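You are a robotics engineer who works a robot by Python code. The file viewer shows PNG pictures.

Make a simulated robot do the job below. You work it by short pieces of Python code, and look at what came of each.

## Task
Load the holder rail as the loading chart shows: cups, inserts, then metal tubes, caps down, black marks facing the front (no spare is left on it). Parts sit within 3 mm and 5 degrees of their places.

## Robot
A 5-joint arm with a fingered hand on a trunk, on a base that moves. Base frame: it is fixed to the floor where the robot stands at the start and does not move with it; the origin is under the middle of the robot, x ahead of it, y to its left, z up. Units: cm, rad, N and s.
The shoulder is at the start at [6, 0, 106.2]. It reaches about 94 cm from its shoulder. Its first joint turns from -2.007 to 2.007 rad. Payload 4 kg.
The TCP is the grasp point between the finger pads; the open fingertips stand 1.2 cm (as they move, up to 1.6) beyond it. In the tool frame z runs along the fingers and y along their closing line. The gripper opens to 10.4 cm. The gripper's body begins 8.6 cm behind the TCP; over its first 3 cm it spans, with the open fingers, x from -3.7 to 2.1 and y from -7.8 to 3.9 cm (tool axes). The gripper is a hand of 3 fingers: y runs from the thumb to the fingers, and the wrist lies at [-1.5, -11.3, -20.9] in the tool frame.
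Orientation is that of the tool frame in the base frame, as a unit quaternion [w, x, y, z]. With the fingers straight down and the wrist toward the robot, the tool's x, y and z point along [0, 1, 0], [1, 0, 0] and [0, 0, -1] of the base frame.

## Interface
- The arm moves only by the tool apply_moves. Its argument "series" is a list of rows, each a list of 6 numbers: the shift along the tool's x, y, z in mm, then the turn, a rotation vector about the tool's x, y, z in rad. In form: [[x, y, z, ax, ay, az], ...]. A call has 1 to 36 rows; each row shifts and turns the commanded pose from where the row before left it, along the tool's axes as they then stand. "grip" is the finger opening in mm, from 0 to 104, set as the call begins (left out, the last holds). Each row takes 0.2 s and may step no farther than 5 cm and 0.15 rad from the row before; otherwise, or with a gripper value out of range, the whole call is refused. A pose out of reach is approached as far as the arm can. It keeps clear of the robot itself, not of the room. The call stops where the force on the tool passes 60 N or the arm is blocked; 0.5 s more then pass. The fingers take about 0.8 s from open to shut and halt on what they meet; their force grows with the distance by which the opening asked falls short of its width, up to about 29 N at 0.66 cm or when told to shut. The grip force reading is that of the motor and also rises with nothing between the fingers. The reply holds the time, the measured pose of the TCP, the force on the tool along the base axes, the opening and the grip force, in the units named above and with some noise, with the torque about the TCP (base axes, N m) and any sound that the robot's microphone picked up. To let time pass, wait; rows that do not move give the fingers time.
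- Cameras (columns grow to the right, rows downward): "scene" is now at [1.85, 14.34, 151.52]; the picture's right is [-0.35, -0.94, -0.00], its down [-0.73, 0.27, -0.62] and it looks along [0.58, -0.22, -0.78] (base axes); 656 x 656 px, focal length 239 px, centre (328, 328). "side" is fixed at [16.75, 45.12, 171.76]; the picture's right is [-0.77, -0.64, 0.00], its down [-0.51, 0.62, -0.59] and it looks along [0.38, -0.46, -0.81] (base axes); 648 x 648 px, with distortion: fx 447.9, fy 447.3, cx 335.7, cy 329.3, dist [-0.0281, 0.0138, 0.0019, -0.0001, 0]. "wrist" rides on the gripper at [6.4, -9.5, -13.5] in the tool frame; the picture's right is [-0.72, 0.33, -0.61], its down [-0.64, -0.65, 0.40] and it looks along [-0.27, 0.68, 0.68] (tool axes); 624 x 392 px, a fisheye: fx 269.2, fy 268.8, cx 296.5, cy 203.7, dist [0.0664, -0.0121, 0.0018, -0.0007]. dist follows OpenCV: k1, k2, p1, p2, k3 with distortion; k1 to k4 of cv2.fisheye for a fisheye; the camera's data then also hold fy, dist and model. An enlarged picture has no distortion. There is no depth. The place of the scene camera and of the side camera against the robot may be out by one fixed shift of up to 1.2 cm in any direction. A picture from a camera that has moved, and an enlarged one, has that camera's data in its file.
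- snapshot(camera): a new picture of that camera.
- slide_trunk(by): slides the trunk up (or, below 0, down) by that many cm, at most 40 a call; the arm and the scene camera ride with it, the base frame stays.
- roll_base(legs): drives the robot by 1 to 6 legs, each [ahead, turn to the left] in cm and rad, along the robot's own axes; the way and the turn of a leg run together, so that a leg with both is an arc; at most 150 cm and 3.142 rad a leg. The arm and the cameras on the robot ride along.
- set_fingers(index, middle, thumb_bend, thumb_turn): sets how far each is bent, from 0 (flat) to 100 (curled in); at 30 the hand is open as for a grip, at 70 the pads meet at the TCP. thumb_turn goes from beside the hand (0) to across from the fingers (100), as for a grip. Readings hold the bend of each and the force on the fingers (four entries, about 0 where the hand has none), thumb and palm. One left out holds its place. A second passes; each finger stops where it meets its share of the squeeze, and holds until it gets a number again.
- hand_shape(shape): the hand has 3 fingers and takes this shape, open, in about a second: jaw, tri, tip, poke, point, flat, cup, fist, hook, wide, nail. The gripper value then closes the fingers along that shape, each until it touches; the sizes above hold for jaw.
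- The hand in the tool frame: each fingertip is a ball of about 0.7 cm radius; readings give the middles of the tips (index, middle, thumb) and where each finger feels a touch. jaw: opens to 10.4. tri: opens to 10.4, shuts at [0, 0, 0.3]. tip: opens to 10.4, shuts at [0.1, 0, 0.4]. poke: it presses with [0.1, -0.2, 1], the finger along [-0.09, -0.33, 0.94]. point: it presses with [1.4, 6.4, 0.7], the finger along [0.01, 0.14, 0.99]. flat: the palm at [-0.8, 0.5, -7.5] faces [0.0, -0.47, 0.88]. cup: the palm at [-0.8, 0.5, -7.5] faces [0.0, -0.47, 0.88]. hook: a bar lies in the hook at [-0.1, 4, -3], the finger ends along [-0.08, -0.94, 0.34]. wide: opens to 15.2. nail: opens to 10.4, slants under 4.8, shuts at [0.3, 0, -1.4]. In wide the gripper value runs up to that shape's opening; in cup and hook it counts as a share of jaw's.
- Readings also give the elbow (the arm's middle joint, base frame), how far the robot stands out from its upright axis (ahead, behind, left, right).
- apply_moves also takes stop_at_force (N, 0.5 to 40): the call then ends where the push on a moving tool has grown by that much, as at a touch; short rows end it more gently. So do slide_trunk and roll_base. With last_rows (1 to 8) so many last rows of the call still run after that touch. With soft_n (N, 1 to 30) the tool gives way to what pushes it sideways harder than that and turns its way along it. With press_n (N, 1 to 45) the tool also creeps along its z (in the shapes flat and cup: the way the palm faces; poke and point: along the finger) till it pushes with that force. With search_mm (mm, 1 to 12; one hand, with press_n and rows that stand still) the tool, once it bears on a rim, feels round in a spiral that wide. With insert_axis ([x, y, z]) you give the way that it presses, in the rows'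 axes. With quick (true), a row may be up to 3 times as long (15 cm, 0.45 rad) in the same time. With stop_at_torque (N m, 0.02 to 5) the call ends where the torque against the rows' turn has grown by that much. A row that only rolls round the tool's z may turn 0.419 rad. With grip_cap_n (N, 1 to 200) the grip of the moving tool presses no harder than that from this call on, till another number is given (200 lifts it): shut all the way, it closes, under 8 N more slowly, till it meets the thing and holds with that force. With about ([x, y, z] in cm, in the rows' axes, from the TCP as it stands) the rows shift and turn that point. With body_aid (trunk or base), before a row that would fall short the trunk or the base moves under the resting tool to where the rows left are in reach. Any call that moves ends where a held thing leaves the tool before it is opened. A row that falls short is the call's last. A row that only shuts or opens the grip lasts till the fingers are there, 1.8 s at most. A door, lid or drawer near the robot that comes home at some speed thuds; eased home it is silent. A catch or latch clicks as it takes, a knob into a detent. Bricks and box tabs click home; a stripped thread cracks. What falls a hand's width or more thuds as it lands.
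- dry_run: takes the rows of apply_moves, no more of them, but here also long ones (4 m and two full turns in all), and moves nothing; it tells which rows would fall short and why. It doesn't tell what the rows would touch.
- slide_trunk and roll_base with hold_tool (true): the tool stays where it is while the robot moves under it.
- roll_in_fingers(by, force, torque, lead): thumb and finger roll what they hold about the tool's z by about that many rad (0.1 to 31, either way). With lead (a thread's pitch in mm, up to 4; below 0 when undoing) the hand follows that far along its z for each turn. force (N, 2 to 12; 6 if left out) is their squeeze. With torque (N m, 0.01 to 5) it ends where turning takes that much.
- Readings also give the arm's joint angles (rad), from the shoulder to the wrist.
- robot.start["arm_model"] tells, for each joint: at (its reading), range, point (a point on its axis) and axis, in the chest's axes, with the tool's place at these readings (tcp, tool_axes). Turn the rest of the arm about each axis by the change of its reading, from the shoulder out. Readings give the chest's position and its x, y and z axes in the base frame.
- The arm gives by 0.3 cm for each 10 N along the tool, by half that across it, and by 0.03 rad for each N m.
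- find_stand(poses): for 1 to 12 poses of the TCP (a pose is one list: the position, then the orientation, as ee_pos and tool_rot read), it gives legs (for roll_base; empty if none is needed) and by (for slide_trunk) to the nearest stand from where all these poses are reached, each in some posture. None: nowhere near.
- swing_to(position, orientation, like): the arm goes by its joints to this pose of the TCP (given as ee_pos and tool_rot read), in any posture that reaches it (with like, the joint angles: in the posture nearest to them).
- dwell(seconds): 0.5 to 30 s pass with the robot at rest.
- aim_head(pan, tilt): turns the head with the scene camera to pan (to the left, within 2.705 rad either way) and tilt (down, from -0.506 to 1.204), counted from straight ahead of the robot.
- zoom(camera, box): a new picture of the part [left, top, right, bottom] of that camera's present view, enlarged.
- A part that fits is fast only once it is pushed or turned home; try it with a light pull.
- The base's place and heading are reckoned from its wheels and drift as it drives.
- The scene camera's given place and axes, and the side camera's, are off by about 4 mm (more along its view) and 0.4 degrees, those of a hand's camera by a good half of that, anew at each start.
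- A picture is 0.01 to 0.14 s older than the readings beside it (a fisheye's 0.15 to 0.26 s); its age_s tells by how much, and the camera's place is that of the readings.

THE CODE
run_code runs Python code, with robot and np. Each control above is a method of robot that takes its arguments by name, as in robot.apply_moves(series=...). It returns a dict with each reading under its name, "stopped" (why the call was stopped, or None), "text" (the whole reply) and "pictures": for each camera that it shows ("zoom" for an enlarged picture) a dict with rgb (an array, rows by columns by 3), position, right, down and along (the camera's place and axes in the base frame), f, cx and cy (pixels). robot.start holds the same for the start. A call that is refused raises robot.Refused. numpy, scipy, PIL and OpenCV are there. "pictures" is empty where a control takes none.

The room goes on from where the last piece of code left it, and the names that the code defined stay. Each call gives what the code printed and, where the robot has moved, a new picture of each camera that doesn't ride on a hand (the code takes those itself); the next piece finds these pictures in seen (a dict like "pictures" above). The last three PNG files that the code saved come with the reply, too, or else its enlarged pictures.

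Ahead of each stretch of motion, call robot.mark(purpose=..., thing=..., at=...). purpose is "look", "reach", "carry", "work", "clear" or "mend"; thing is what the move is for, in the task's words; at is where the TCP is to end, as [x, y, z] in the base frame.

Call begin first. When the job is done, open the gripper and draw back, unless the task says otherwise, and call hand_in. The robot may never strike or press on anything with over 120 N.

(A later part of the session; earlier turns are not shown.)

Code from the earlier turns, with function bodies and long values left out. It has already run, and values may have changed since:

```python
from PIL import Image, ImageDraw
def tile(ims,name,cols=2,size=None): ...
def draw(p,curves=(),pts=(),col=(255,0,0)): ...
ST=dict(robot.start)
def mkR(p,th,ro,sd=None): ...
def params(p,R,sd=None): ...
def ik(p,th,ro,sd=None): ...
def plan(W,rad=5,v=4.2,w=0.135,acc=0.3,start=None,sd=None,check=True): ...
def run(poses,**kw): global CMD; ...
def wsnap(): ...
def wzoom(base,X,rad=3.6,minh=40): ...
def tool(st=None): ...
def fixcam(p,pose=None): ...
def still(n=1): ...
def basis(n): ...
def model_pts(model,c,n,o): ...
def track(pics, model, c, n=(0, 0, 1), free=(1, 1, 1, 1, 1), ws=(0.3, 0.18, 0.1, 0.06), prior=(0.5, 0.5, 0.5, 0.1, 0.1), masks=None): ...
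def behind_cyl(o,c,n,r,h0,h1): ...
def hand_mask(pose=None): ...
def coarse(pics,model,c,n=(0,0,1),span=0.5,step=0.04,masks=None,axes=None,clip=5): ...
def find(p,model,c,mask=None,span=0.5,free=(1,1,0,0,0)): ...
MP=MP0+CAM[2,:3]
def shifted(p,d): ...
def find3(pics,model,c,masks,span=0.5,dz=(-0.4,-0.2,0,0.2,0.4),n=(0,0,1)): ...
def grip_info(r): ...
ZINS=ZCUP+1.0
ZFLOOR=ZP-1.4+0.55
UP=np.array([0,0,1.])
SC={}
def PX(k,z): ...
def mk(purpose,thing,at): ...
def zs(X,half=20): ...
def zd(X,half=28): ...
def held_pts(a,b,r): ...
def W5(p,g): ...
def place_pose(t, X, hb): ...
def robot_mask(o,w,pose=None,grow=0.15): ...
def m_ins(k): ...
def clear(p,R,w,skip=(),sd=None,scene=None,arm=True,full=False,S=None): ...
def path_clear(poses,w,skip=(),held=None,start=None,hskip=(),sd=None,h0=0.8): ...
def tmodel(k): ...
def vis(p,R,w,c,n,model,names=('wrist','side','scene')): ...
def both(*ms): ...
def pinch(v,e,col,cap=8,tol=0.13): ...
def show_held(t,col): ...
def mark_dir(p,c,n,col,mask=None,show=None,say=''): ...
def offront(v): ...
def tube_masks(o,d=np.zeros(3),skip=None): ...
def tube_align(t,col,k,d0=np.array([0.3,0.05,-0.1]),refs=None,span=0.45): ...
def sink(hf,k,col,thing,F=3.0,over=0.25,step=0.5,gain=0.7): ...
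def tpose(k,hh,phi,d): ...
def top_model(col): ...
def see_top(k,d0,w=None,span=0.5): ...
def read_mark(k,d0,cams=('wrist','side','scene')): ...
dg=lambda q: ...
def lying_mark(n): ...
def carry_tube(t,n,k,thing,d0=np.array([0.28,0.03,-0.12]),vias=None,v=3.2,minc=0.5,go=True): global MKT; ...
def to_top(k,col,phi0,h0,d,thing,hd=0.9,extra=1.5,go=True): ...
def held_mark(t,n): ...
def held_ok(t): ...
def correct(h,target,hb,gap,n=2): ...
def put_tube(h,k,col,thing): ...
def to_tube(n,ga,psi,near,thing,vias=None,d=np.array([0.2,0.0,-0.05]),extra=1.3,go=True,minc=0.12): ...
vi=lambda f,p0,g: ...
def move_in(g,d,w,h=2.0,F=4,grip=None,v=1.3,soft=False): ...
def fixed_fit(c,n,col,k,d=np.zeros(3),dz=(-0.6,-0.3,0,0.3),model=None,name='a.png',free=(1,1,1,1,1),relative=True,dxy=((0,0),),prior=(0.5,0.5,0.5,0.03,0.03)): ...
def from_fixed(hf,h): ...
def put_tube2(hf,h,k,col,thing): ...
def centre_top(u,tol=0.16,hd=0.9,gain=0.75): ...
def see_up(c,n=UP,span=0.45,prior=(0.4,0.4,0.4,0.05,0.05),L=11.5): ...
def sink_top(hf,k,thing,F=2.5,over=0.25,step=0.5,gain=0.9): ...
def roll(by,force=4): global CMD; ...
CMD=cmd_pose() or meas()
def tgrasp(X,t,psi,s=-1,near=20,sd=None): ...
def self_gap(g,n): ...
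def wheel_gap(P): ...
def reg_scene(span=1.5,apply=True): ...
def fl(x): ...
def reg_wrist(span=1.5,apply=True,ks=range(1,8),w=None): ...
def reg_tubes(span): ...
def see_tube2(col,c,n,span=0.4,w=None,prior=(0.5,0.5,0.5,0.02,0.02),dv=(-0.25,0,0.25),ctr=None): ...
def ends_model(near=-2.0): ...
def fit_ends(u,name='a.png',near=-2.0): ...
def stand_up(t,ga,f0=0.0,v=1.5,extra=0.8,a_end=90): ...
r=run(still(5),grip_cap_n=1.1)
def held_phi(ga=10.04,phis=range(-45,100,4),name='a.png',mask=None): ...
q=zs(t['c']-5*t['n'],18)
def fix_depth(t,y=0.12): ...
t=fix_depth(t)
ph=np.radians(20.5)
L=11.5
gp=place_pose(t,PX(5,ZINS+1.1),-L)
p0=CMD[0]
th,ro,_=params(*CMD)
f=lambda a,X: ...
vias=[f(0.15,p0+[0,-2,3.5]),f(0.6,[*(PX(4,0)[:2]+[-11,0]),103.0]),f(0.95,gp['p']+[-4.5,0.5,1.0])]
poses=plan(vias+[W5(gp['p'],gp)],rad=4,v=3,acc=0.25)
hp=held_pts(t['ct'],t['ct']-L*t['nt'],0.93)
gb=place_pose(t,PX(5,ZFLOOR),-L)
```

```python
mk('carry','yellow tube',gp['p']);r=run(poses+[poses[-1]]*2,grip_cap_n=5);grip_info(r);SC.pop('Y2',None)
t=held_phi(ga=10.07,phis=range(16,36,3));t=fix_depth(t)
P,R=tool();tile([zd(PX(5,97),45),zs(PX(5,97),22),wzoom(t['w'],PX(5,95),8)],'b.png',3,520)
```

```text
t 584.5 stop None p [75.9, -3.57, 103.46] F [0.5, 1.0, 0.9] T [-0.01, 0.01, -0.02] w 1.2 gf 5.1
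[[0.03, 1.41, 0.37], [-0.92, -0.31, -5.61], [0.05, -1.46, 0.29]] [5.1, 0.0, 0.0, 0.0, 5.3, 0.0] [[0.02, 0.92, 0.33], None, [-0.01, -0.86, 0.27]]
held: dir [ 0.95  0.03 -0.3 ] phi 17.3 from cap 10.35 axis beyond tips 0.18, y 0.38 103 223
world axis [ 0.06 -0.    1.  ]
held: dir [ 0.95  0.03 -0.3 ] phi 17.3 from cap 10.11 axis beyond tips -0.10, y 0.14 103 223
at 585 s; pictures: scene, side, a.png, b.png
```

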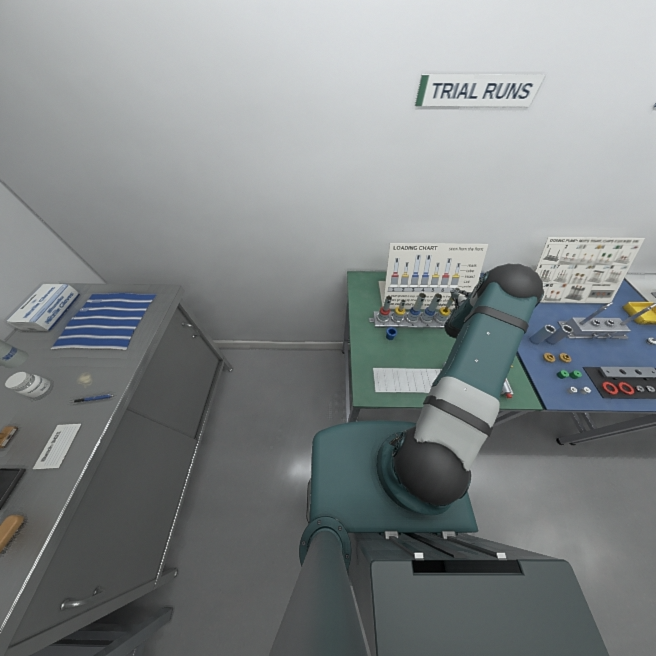

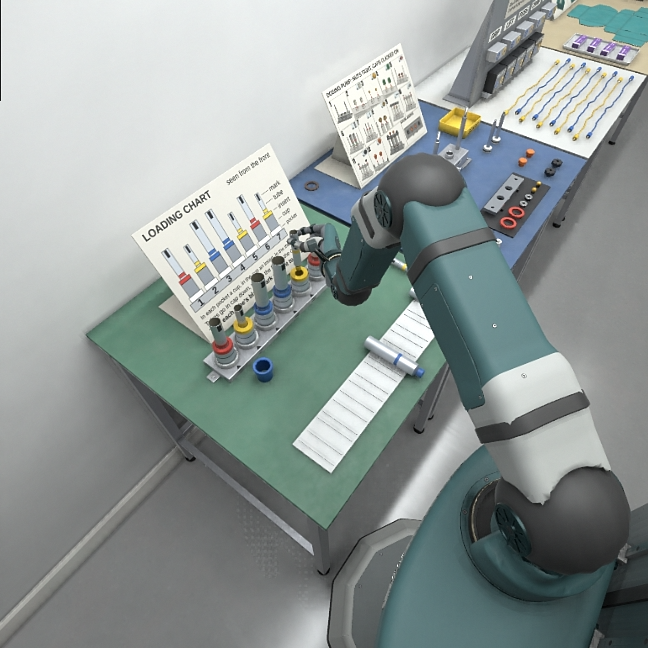

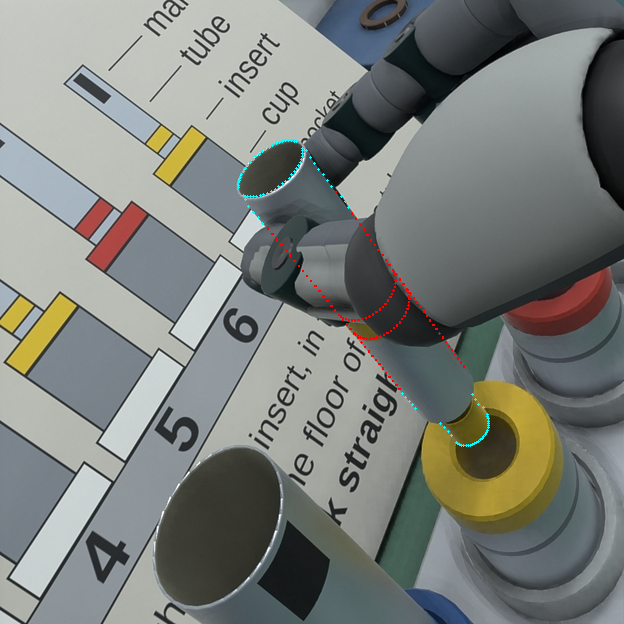

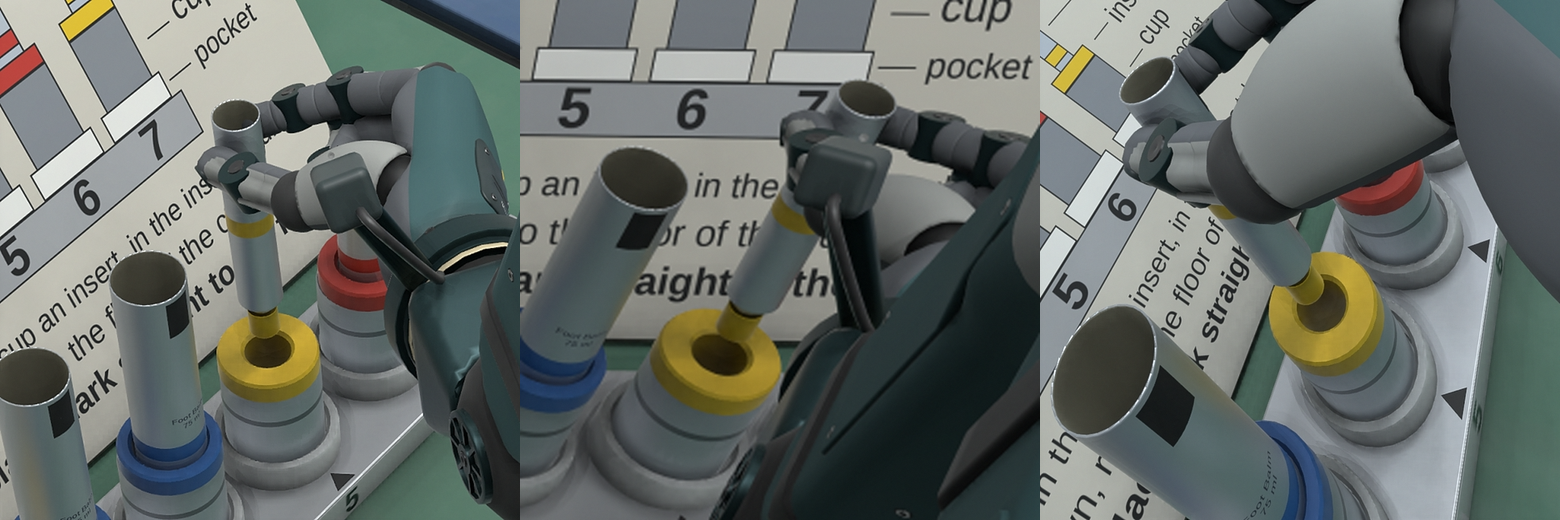

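```python
def align_y(t,k,d0=np.zeros(3)):
    w=t['w'];P,R=tool();c=P+R@t['ct'];n=R@t['nt'];X=PX(k,ZINS);L=11.5
    q=fixcam(wzoom(w,X+d0-[0,0,0.6],3.4));ms=both(behind_cyl(q['position'],c,n,1.05,-L-0.1,0.1),lambda Q:hand_mask()(Q)&(np.linalg.norm(Q-X,axis=1)>9),*tube_masks(q['position'],d0))
    v=find3([q],m_ins('Y')[:4]+[('sil',2.2,-4.3,-0.3),('circ',2.2,-2.26,'near',0),('circ',2.2,-2.56,'near',0)],X+d0,[ms],0.7,dz=(-0.4,0,0.4));d=v['c']-X
    h=dict(t);h.update(c=c-d,n=n,d=d,err=v['c']-(c-L*n));print('wrist: d',d,v['good'],v['tot'],'axis',n.round(3),'err',h['err']);ims=list(v['ims']);mod=tmodel('Y')+[('circ',0.62,-11.47,'near',0)]
    pics=[];masks=[]
    for cam,half in(('side',32),('scene',16)):
        q=(zd if cam=='side' else zs)(h['c']-n*6.2,half);rm=both(robot_mask(q['position'],1.9,(P-d,R)),*tube_masks(q['position']))
        f=find(q,m_ins('Y')[:4],X,both(rm,behind_cyl(q['position'],h['c'],n,1.05,-L-0.1,0.1)),span=0.5);off=f['c']-X if f['good']>40 else np.zeros(3)
        q=shifted(q,off);e1,e2,vv=basis(h['c']-6*n-q['position']);cc=coarse(q,mod,h['c'],n,span=0.6,step=0.025,masks=[rm],axes=(e1,e2))
        print('  ',cam,'insert off',off,f['good'],'tube seen off',cc-h['c'],'view',vv.round(2));pics.append(q);masks.append(rm);ims.append(draw(q,[model_pts(mod,h['c'],n,q['position'])[0]]))
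    f=track(pics,mod,h['c'],n,masks=masks,ws=(0.3,0.18,0.1,0.05),prior=(0.2,0.2,0.1,0.02,0.02));print('fixed: axis',f['n'].round(3),f['good'],f['tot'],'err',X-(f['c']-L*f['n']));h['f']=f;h['err2']=X-(f['c']-L*f['n'])
    tile(ims,'a.png',3,520);return h
h=align_y(t,5)
```

```text
wrist: d [-0.32 -0.13 -0.14] 194 260 axis [ 0.06 -0.    1.  ] err [ 0.26 -0.22 -1.3 ]
   side insert off [-0.03  0.1   0.  ] 124 tube seen off [ 0.01 -0.02  0.02] view [ 0.52 -0.5  -0.69]
   scene insert off [-0.07  0.09  0.  ] 117 tube seen off [ 0.   -0.05  0.03] view [ 0.63 -0.41 -0.66]
fixed: axis [0.04 0.01 1.  ] 302 446 err [-0.03 -0.02 -1.19]
at 585 s; pictures: a.png
```

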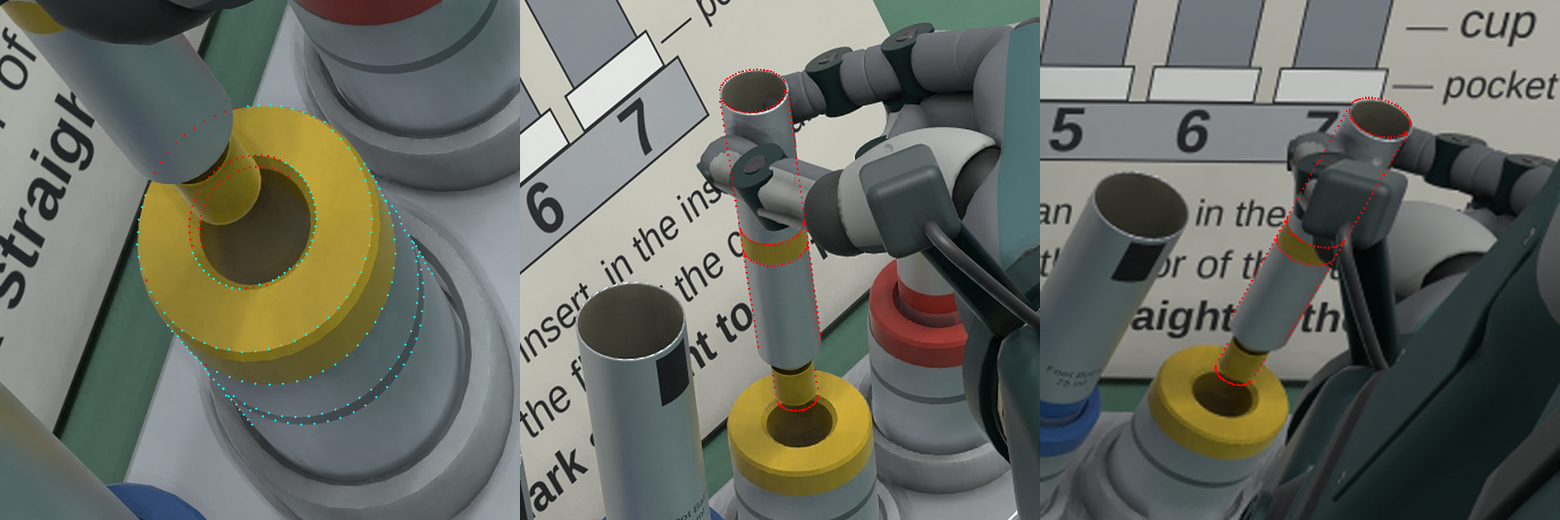

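```python
import inspect
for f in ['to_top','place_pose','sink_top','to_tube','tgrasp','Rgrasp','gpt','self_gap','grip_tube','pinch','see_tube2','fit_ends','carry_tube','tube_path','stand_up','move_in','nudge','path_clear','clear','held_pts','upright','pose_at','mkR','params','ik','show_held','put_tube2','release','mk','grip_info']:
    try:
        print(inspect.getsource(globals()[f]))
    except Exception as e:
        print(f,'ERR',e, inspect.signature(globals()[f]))
print(tool(),CMD,h['err'],h['err2'],h['n'],h['f']['n'],h['d'])
```

```text
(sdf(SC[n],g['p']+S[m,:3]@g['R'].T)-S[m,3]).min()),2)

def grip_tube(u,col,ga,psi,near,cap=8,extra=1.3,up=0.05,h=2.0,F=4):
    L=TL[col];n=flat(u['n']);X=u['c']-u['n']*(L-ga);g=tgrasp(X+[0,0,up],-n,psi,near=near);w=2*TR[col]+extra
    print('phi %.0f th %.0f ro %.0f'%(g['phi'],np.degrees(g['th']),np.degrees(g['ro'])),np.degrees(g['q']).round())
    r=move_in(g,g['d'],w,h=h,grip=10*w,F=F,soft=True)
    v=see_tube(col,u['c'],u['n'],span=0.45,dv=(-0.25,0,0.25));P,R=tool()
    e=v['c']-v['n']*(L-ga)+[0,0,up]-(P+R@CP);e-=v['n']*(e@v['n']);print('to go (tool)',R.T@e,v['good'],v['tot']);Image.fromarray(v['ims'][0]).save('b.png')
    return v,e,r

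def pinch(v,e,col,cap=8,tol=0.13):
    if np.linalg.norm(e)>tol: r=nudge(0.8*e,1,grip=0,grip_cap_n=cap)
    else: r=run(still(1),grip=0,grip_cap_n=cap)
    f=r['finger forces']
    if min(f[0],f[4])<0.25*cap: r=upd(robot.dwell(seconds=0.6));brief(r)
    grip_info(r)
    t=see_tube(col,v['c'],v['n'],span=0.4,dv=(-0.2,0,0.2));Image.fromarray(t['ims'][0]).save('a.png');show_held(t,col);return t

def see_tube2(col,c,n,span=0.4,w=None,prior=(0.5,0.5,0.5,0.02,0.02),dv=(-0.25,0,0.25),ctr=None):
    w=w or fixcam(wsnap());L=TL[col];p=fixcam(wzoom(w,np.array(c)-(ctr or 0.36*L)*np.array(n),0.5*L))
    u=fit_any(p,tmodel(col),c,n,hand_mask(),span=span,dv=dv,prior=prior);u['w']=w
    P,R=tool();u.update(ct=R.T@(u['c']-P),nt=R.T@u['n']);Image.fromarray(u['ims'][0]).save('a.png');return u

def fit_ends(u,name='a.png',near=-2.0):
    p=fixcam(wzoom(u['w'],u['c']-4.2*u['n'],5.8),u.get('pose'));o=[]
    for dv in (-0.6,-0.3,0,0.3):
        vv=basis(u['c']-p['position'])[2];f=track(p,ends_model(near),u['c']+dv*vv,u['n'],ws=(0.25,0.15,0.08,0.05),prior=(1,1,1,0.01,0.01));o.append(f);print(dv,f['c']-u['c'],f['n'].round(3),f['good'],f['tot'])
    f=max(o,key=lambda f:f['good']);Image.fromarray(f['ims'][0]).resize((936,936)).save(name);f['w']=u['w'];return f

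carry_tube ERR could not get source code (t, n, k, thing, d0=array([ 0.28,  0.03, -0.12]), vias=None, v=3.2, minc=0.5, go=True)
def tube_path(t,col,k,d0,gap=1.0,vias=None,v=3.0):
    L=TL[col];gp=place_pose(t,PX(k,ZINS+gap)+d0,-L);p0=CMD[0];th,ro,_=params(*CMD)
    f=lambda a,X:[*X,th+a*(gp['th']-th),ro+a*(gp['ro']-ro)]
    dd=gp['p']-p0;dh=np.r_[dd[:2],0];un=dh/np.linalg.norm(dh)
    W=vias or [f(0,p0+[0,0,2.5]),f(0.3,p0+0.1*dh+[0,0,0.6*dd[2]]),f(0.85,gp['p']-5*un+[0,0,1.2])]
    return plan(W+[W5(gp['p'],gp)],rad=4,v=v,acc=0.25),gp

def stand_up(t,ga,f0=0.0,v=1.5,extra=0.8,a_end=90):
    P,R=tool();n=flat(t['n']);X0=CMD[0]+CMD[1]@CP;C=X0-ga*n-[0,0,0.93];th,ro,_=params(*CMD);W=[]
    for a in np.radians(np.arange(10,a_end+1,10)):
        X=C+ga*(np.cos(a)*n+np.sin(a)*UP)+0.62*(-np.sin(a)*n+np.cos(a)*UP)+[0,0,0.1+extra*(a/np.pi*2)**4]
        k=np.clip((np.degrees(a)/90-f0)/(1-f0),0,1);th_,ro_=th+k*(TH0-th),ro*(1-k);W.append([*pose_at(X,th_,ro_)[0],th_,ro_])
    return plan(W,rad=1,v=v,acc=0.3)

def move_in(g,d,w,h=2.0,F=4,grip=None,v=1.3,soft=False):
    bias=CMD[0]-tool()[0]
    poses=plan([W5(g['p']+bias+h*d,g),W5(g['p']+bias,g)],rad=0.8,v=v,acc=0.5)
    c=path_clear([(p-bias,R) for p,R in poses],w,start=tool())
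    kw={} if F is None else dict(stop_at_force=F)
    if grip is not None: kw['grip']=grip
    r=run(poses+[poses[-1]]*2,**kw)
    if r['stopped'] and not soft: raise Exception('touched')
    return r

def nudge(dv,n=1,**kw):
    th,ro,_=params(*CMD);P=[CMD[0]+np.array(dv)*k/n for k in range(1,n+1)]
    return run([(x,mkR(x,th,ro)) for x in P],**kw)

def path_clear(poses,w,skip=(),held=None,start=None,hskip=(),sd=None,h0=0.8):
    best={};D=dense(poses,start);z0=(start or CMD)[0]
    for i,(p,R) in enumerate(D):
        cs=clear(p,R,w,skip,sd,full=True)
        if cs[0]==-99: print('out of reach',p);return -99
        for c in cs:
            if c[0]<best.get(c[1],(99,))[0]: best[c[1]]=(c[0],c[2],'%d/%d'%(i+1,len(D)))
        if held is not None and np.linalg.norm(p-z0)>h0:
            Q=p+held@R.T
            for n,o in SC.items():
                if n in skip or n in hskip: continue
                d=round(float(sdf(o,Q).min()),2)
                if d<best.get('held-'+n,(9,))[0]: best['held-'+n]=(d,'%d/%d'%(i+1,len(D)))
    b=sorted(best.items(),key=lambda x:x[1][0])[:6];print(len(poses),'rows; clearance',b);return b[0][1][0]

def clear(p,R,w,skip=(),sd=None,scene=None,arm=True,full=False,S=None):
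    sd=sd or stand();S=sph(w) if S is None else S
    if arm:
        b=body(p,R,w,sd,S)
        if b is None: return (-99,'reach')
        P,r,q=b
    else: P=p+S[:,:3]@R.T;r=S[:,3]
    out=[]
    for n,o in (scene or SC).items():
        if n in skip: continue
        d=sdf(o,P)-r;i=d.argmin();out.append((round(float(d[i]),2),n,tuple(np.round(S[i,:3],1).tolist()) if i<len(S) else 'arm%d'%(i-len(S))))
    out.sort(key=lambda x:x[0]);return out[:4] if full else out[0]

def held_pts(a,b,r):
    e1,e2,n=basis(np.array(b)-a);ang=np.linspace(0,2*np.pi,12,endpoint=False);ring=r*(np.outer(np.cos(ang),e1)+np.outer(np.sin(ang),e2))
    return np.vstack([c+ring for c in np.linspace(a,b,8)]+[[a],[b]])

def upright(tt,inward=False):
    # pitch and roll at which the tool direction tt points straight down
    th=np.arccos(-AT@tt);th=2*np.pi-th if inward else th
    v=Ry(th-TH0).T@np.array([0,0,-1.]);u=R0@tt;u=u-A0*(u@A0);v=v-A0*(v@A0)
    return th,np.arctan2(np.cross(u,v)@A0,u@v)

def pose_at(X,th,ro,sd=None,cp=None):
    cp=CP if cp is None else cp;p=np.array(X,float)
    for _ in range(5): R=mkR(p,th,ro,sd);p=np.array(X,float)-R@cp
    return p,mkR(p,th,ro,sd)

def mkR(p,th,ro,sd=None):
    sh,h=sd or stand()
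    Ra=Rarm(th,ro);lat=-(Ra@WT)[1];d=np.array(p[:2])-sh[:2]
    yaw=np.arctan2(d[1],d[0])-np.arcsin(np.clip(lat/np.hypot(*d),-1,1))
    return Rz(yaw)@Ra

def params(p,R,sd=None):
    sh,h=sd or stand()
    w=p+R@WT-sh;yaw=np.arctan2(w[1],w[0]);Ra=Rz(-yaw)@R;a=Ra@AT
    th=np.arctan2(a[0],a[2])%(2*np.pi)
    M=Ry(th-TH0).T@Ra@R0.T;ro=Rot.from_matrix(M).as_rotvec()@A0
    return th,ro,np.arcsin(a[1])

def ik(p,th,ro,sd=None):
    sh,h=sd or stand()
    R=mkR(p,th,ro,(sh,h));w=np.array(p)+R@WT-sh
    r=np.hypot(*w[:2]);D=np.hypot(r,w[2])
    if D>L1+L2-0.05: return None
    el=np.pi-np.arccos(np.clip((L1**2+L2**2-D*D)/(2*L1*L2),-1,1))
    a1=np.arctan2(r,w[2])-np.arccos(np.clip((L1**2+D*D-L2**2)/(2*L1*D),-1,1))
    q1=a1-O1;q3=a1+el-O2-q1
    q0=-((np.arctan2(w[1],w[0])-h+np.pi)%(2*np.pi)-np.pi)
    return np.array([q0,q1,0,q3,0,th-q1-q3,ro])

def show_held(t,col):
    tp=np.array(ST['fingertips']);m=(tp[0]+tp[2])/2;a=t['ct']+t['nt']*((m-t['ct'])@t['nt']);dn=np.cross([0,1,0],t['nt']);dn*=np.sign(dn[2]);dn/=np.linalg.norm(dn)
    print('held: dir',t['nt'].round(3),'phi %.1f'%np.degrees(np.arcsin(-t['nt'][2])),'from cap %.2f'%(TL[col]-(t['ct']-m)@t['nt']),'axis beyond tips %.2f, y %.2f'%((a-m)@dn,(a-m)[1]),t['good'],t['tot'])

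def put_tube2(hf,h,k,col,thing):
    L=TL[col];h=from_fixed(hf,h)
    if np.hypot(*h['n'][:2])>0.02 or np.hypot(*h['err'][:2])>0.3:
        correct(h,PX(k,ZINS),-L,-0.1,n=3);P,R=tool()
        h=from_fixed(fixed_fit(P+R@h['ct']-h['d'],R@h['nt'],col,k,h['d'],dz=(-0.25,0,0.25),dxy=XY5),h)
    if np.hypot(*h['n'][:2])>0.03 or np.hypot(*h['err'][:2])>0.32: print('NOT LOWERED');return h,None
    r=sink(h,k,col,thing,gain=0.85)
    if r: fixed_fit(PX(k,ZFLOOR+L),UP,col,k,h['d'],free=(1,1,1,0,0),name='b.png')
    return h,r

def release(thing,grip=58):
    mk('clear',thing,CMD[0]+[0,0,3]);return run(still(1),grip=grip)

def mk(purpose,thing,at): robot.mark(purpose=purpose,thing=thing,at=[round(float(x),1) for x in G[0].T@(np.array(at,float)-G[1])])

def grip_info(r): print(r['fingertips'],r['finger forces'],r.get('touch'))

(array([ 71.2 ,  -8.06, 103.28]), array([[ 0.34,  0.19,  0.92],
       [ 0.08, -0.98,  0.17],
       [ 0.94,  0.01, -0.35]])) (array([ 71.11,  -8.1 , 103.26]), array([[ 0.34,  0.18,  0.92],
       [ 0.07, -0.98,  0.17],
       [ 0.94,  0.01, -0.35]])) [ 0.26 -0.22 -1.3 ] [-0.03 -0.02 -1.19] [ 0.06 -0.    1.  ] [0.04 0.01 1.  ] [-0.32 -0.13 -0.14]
at 585 s; pictures: none, as the robot has not moved
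```

```python
import dis
c=to_top.__code__
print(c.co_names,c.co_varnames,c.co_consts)
dis.dis(to_top)
```

```text
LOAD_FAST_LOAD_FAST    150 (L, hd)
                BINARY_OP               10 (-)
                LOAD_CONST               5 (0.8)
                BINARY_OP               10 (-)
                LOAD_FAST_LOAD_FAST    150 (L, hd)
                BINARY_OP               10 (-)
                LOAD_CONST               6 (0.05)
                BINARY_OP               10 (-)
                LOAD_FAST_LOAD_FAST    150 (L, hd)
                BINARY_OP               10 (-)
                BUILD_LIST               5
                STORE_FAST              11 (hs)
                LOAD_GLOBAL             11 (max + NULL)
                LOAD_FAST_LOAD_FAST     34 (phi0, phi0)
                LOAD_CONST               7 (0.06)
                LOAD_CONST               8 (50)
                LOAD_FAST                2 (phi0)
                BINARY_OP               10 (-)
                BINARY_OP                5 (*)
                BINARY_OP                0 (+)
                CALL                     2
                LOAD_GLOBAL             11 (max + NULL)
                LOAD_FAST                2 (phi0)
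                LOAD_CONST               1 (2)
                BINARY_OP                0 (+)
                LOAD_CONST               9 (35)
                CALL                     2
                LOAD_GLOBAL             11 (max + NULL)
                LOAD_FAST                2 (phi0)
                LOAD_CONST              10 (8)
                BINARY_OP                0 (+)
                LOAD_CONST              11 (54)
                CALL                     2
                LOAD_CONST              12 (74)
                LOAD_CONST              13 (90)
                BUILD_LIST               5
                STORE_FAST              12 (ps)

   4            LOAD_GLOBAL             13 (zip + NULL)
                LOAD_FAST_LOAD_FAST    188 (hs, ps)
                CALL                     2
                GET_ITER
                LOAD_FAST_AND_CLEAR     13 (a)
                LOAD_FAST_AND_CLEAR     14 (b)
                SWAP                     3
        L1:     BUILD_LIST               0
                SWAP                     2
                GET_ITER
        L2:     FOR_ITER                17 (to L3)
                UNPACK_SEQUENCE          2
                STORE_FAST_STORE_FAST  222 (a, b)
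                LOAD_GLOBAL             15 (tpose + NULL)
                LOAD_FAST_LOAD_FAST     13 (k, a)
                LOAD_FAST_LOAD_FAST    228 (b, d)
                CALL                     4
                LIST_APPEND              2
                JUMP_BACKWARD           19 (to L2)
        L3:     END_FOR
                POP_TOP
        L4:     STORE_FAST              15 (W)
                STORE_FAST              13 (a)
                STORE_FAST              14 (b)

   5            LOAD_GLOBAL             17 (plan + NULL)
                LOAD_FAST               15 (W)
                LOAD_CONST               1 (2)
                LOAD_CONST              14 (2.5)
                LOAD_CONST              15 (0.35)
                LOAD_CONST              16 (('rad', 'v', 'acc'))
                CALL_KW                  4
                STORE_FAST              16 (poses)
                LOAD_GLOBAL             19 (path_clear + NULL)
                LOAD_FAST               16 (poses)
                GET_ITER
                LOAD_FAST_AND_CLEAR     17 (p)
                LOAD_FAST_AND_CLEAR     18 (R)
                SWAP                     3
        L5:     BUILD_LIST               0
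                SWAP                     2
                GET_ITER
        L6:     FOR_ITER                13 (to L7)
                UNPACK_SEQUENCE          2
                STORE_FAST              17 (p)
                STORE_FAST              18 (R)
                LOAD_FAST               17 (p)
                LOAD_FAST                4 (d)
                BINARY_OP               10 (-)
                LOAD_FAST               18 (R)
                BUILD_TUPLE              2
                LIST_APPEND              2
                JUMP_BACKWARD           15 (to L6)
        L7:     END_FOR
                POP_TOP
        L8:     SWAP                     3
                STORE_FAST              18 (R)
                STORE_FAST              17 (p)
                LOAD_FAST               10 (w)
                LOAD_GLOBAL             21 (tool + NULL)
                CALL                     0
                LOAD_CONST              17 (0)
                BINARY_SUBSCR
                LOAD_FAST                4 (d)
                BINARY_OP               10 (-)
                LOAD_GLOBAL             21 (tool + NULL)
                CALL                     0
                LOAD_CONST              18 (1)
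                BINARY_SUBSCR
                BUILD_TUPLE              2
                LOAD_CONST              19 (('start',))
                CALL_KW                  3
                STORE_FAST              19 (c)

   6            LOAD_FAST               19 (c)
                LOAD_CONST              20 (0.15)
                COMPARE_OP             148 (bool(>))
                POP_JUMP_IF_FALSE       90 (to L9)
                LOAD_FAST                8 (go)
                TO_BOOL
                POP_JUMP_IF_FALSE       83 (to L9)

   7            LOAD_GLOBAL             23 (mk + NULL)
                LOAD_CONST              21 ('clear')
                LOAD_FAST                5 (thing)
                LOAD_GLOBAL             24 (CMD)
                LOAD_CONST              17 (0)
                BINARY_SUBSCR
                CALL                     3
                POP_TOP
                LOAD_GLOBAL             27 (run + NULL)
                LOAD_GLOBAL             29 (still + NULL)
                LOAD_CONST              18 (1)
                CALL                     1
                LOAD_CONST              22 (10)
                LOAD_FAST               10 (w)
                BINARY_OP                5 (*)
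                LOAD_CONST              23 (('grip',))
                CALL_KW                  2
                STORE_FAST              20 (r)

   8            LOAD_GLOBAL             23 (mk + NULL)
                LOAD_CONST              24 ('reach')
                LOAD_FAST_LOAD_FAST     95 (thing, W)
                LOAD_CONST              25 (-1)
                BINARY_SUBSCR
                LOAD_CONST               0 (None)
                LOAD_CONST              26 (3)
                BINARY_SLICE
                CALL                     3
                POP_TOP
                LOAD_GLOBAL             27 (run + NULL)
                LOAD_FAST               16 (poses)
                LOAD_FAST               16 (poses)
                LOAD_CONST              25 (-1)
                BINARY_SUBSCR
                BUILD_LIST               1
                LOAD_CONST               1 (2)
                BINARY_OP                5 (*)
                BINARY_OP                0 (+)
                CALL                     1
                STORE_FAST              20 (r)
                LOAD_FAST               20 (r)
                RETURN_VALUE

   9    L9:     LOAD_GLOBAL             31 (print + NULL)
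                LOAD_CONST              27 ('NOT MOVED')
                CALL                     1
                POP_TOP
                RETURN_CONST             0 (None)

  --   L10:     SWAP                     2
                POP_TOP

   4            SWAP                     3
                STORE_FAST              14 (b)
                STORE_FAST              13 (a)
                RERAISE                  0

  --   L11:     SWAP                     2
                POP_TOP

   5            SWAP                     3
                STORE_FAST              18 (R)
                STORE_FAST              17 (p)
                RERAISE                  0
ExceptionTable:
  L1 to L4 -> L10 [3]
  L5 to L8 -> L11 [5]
at 585 s; pictures: none, as the robot has not moved
```

```python
P,R=tool()
nn=np.array([0.05,0.003,1.0]);nn/=np.linalg.norm(nn)
h2=dict(h);h2['nt']=R.T@nn;h2['d']=h['d']+np.array([0,0.05,0.03])
mk('carry','yellow tube',PX(5,ZFLOOR+10.1))
def correct2(h,target,hb,gap,n=2,st=2):
    P,R=tool();bias=CMD[0]-P
    gp=place_pose(h,np.array(target)+h['d']+[0,0,gap],hb);th,ro,_=params(*CMD)
    tm,rm,_=params(P,R);A=np.r_[CMD[0],th,ro];B=np.r_[gp['p']+bias,gp['th']+th-tm,gp['ro']+ro-rm]
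    print('step',B-A)
    X=[A+(B-A)*np.array([min(1,1.4*k/n)]*2+[k/n]+[min(1,1.4*k/n)]*2) for k in range(1,n+1)]
    return run([(x[:3],mkR(x[:3],x[3],x[4])) for x in X+[X[-1]]*st])
r=correct2(h2,PX(5,ZINS),-11.5,0.25,n=3)
t=fix_depth(held_phi(ga=10.07,phis=range(12,30,3),name='b.png'))
h=align_y(t,5,h['d'])
```

```text
step [-0.35 -0.11 -1.02 -0.04  0.03]
t 585.7 stop None p [75.52, -3.75, 102.39] F [-1.6, -0.4, -0.7] T [0.0, 0.0, 0.02] w 1.2 gf 5.0
held: dir [ 0.95  0.03 -0.29] phi 17.1 from cap 10.35 axis beyond tips 0.18, y 0.38 102 223
world axis [ 0.01 -0.01  1.  ]
held: dir [ 0.95  0.03 -0.29] phi 17.1 from cap 10.11 axis beyond tips -0.10, y 0.14 102 223
wrist: d [-0.42 -0.21 -0.15] 192 260 axis [ 0.01 -0.01  1.  ] err [ 0.07 -0.11 -0.32]
   side insert off [-0.03  0.1   0.  ] 110 tube seen off [-0.1  -0.07 -0.03] view [ 0.52 -0.5  -0.7 ]
   scene insert off [-0.07  0.08  0.  ] 98 tube seen off [-0.08 -0.09 -0.02] view [ 0.62 -0.41 -0.67]
fixed: axis [-0.01  0.    1.  ] 278 446 err [-0.07  0.1  -0.17]
at 586 s; pictures: scene, side, b.png, a.png
```

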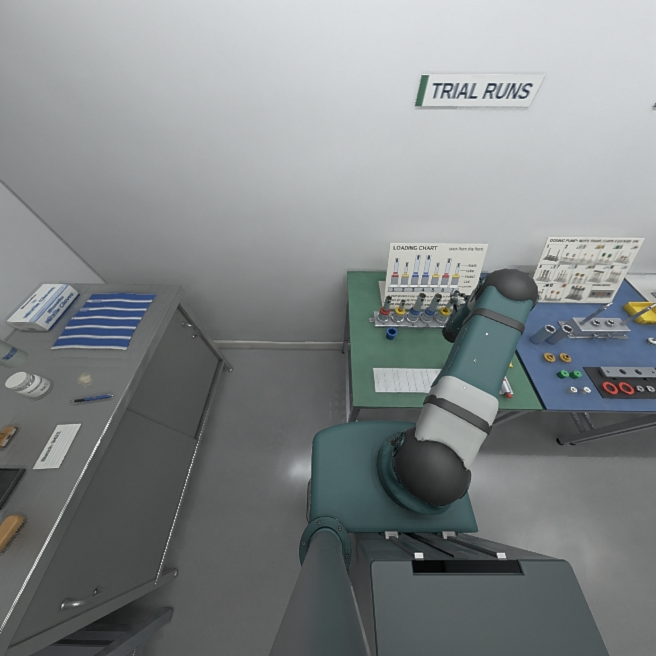

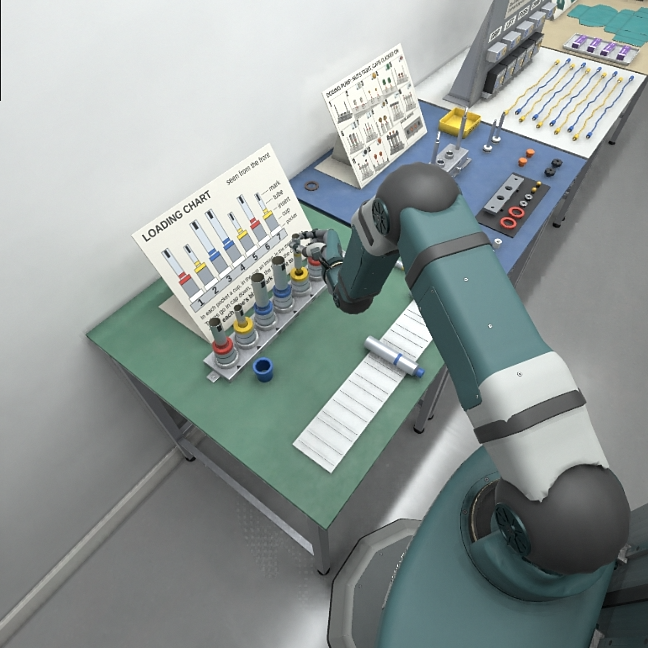

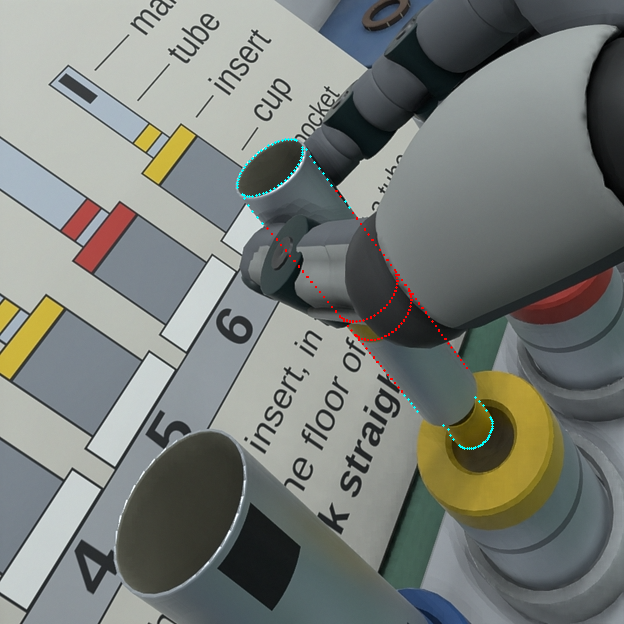

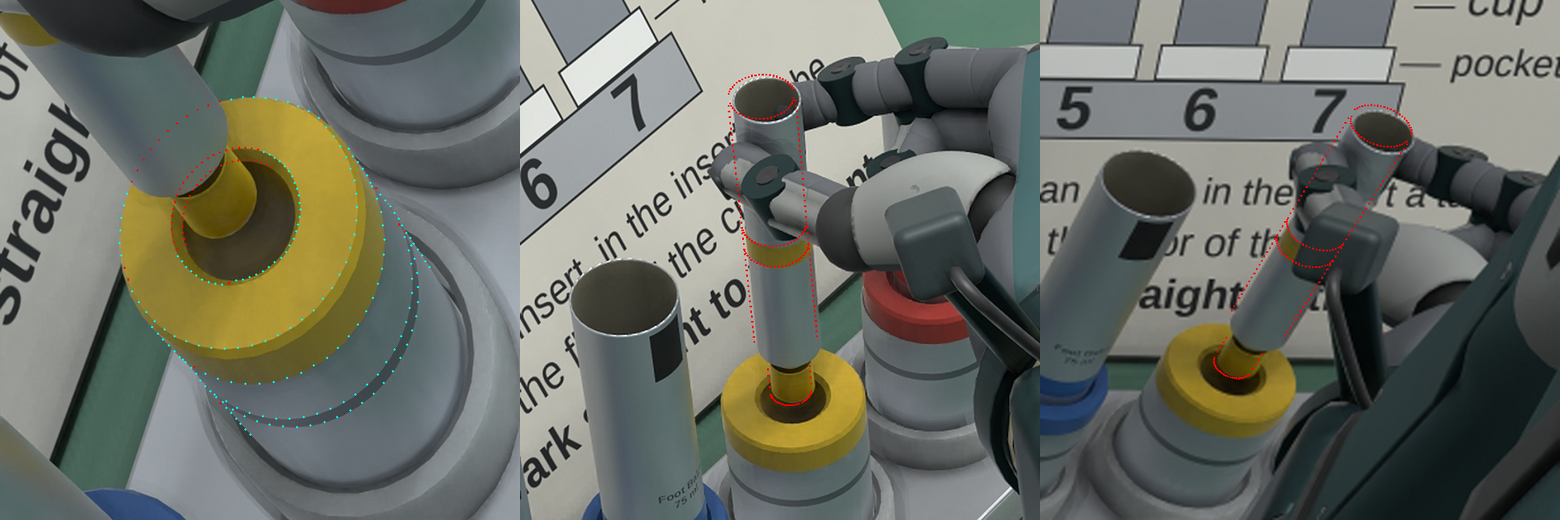

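```python
f=h['f'];hf=dict(h);hf['c']=(h['c']+f['c'])/2;hf['n']=(h['n']+f['n'])/np.linalg.norm(h['n']+f['n']);print(hf['c']-PX(5,ZINS+11.5),hf['n'])
r=sink(hf,5,'Y','yellow tube',gain=.85)
DT=h['d'].copy()
```

```text
[ 0.04 -0.02  0.25] [ 0. -0.  1.]
13 rows; clearance [('T6', (1.54, (0.6, 3.4, -2.2), '9/13')), ('T4', (2.13, (0.0, -2.6, -1.3), '4/13')), ('cup5', (3.55, (0.0, -1.7, 0.3), '13/13')), ('cup6', (3.94, (-1.3, 3.2, -3.2), '13/13')), ('T3', (8.41, (0.0, -2.6, -1.3), '3/13'))]
t 589.2 stop stopped in row 13: the force on the tool changed by as much as was asked; the commanded pose now lies on the row's line, as far along as the tool got p [75.51, -3.76, 96.41] F [0.3, -0.4, 2.0] T [0.01, 0.0, -0.02] w 1.2 gf 5.1
[[0.03, 1.41, 0.37], [-0.95, -0.27, -5.76], [0.05, -1.57, 0.28]] [5.6, 0.0, 0.0, 0.0, 5.6, 0.0] [[-0.01, 0.93, 0.37], None, [0.01, -0.92, 0.17]]
went down 5.98 of 5.90
at 589 s; pictures: scene, side
```

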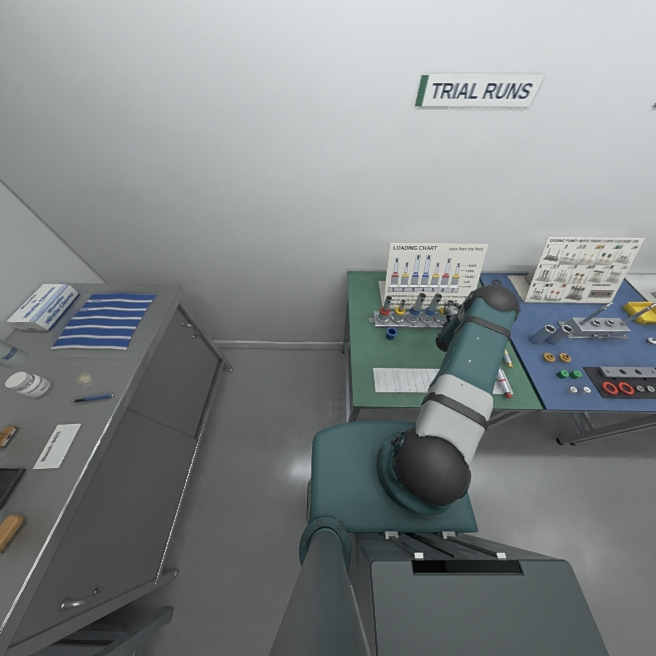

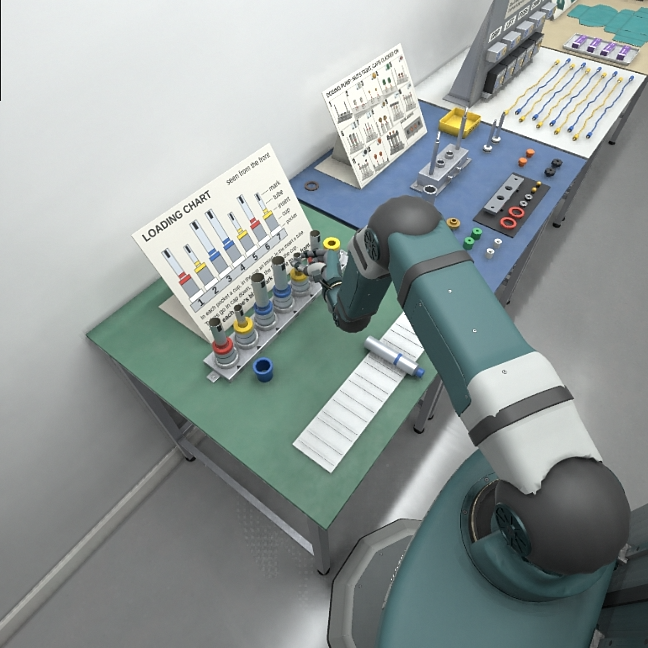

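```python
c=to_top.__code__;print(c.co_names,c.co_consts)
r=to_top(5,'Y',17,10.1,DT,'yellow tube',go=False);print('T5' in SC)
u=see_top(5,DT)
for phi in (17,35,54,74,90):
    W=tpose(5,10.6,phi,DT);print(phi,np.round(W,2),dg(ik(np.array(W[:3]),W[3],W[4])))
```

```text
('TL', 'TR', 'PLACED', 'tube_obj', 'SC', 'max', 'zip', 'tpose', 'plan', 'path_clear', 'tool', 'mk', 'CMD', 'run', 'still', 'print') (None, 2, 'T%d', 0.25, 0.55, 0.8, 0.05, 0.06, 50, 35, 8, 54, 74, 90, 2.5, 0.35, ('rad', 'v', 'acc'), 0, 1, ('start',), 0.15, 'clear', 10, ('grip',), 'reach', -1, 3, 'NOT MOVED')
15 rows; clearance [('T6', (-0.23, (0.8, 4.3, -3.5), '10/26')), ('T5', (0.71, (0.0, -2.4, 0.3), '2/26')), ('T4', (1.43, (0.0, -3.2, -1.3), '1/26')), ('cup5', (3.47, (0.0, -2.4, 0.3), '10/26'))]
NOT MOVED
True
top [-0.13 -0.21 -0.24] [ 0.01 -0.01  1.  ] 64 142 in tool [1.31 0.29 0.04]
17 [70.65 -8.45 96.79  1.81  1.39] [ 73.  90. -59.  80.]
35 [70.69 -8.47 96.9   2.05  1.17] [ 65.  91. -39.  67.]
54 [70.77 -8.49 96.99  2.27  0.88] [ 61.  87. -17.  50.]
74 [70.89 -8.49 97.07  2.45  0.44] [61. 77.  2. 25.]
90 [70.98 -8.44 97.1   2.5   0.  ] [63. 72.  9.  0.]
at 589 s; pictures: a.png
```

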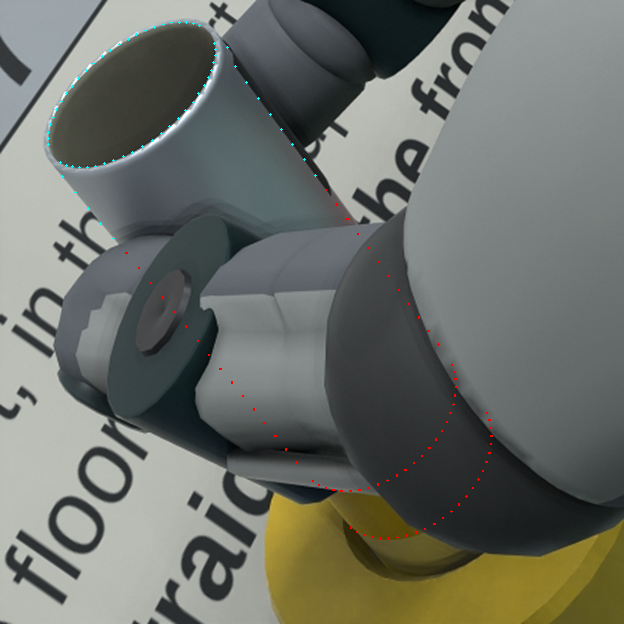

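```python
for w in (2.7,3.0,3.36):
    print('w',w)
    for phi in (17,25,35,45,54,64,74,82,90):
        o=[]
        for hh in (10.1,10.6,11.2,12.0,12.8):
            W=tpose(5,hh,phi,np.zeros(3));p=np.array(W[:3]);R=mkR(p,W[3],W[4]);cs=clear(p,R,w,full=True);d={c[1]:c[0] for c in cs}
            o.append('%5.2f/%5.2f/%5.2f'%(d.get('T6',9),d.get('T5',9),d.get('T4',9)))
        print(phi,o)
```

```text
w 2.7
17 [' 1.19/ 0.36/ 1.75', ' 1.19/ 0.36/ 1.75', ' 1.19/ 0.36/ 1.75', ' 1.19/ 0.45/ 1.75', ' 1.23/ 0.92/ 1.75']
25 [' 1.00/ 0.36/ 1.78', ' 1.00/ 0.36/ 1.78', ' 1.00/ 0.36/ 1.78', ' 1.03/ 0.46/ 1.78', ' 1.17/ 0.93/ 1.78']
35 [' 0.50/ 0.36/ 1.84', ' 0.50/ 0.36/ 1.84', ' 0.57/ 0.36/ 1.84', ' 0.84/ 0.46/ 1.84', ' 1.15/ 0.94/ 1.84']
45 [' 0.04/ 0.36/ 1.94', ' 0.08/ 0.36/ 1.94', ' 0.37/ 0.36/ 1.94', ' 0.80/ 0.47/ 1.94', ' 1.21/ 0.95/ 1.94']
54 ['-0.06/ 0.36/ 2.07', ' 0.10/ 0.36/ 2.07', ' 0.52/ 0.36/ 2.07', ' 0.95/ 0.47/ 2.07', ' 1.33/ 0.96/ 2.07']
64 [' 0.37/ 0.36/ 2.28', ' 0.37/ 0.36/ 2.28', ' 0.42/ 0.36/ 2.28', ' 0.78/ 0.48/ 2.28', ' 1.37/ 0.97/ 2.28']
74 [' 0.34/ 0.36/ 2.57', ' 0.47/ 0.36/ 2.57', ' 0.64/ 0.36/ 2.57', ' 1.14/ 0.48/ 2.57', ' 1.79/ 0.98/ 2.57']
82 [' 1.07/ 0.36/ 2.87', ' 1.18/ 0.36/ 2.87', ' 1.38/ 0.36/ 2.87', ' 1.83/ 0.49/ 2.87', ' 2.41/ 0.99/ 2.87']
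90 [' 2.17/ 0.36/ 2.72', ' 2.24/ 0.36/ 2.90', ' 2.42/ 0.36/ 3.18', ' 2.79/ 0.49/ 3.20', ' 3.28/ 1.00/ 3.20']
w 3.0
17 [' 1.10/ 0.51/ 1.65', ' 1.10/ 0.51/ 1.65', ' 1.10/ 0.51/ 1.65', ' 1.10/ 0.59/ 1.65', ' 1.14/ 1.03/ 1.65']
25 [' 0.94/ 0.51/ 1.69', ' 0.94/ 0.51/ 1.69', ' 0.94/ 0.51/ 1.69', ' 0.95/ 0.60/ 1.69', ' 1.09/ 1.03/ 1.69']
35 [' 0.46/ 0.51/ 1.75', ' 0.46/ 0.51/ 1.75', ' 0.54/ 0.51/ 1.75', ' 0.76/ 0.60/ 1.75', ' 1.06/ 1.04/ 1.75']
45 ['-0.02/ 0.51/ 1.86', ' 0.03/ 0.51/ 1.86', ' 0.34/ 0.51/ 1.86', ' 0.72/ 0.61/ 1.86', ' 1.12/ 1.05/ 1.86']
54 ['-0.13/ 0.51/ 1.99', ' 0.06/ 0.51/ 1.99', ' 0.50/ 0.51/ 1.99', ' 0.90/ 0.61/ 1.99', ' 1.32/ 1.06/ 1.99']
64 [' 0.37/ 0.51/ 2.21', ' 0.37/ 0.51/ 2.21', ' 0.42/ 0.51/ 2.21', ' 0.78/ 0.62/ 2.21', ' 1.37/ 1.07/ 2.21']
74 [' 0.34/ 0.51/ 2.52', ' 0.47/ 0.51/ 2.52', ' 0.64/ 0.51/ 2.52', ' 1.14/ 0.62/ 2.52', ' 1.79/ 1.08/ 2.52']
82 [' 1.07/ 0.51/ 2.84', ' 1.18/ 0.51/ 2.84', ' 1.38/ 0.51/ 2.84', ' 1.83/ 0.63/ 2.84', ' 2.41/ 1.09/ 2.84']
90 [' 2.17/ 0.51/ 2.72', ' 2.24/ 0.51/ 2.91', ' 2.42/ 0.51/ 3.19', ' 2.79/ 0.63/ 3.20', ' 3.28/ 1.10/ 3.20']
w 3.36
17 [' 0.98/ 0.71/ 1.53', ' 0.98/ 0.71/ 1.53', ' 0.98/ 0.71/ 1.53', ' 0.98/ 0.78/ 1.53', ' 0.99/ 1.17/ 1.53']
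25 [' 0.84/ 0.71/ 1.56', ' 0.84/ 0.71/ 1.56', ' 0.84/ 0.71/ 1.56', ' 0.84/ 0.79/ 1.56', ' 0.94/ 1.18/ 1.56']
35 [' 0.40/ 0.71/ 1.63', ' 0.40/ 0.71/ 1.63', ' 0.49/ 0.71/ 1.63', ' 0.65/ 0.79/ 1.63', ' 0.92/ 1.19/ 1.63']
45 ['-0.11/ 0.71/ 1.74', '-0.04/ 0.71/ 1.74', ' 0.30/ 0.71/ 1.74', ' 0.62/ 0.79/ 1.74', ' 1.00/ 1.20/ 1.74']
54 ['-0.22/ 0.71/ 1.89', ' 0.01/ 0.71/ 1.89', ' 0.42/ 0.71/ 1.89', ' 0.82/ 0.80/ 1.89', ' 1.19/ 1.21/ 1.89']
64 [' 0.37/ 0.71/ 2.13', ' 0.37/ 0.71/ 2.13', ' 0.42/ 0.71/ 2.13', ' 0.78/ 0.80/ 2.13', ' 1.37/ 1.22/ 2.13']
74 [' 0.34/ 0.71/ 2.46', ' 0.47/ 0.71/ 2.46', ' 0.64/ 0.71/ 2.46', ' 1.14/ 0.81/ 2.46', ' 1.79/ 1.23/ 2.46']
82 [' 1.07/ 0.71/ 2.81', ' 1.18/ 0.71/ 2.81', ' 1.38/ 0.71/ 2.81', ' 1.83/ 0.81/ 2.81', ' 2.41/ 1.23/ 2.81']
90 [' 2.17/ 0.71/ 2.72', ' 2.24/ 0.71/ 2.91', ' 2.42/ 0.71/ 3.19', ' 2.79/ 0.81/ 3.19', ' 3.28/ 1.24/ 3.19']
at 589 s; pictures: none, as the robot has not moved
```

```python
DT5=np.array([-0.3,-0.17,-0.17])
W=[tpose(5,a,b,DT5) for a,b in [(10.7,17.5),(11.8,26),(12.4,45),(12.4,68),(11.7,86),(10.6,90)]]
poses=plan(W,rad=1.2,v=2.5,acc=0.35)
c=path_clear([(p-DT5,R) for p,R in poses],3.2,start=(tool()[0]-DT5,tool()[1]))
if c>0.45:
    mk('clear','yellow tube',CMD[0]);r=run(still(1),grip=32)
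    mk('reach','yellow tube',W[-1][:3]);r=run(poses+[poses[-1]]*2)
    o,u=read_mark(5,DT5,cams=('wrist','side'));print(o)
```

```text
15 rows; clearance [('T5', (0.61, (0.0, -2.3, 0.3), '2/26')), ('T6', (0.75, (0.6, 3.8, -2.3), '5/26')), ('T4', (1.55, (0.0, -3.1, -1.3), '1/26')), ('cup5', (4.22, (0.1, 2.3, 0.4), '26/26'))]
t 590.4 stop None p [75.61, -3.75, 96.43] F [1.0, -0.3, -0.2] T [0.0, 0.01, -0.03] w 3.26 gf 0.0
t 593.9 stop None p [75.74, -3.91, 97.16] F [0.3, 0.5, -1.0] T [0.0, -0.03, 0.0] w 3.29 gf 0.0
top [-0.08  0.09  0.19] [0.   0.01 1.  ] 131 142 in tool [ 0.32  0.12 -0.88]
wrist no mark in view 78 98
   side [ 0.07  0.1  -0.  ] 43 88
side dark but no edge 25.5 85.0
{'wrist': None, 'side': None}
at 594 s; pictures: scene, side, a.png, b.png
```

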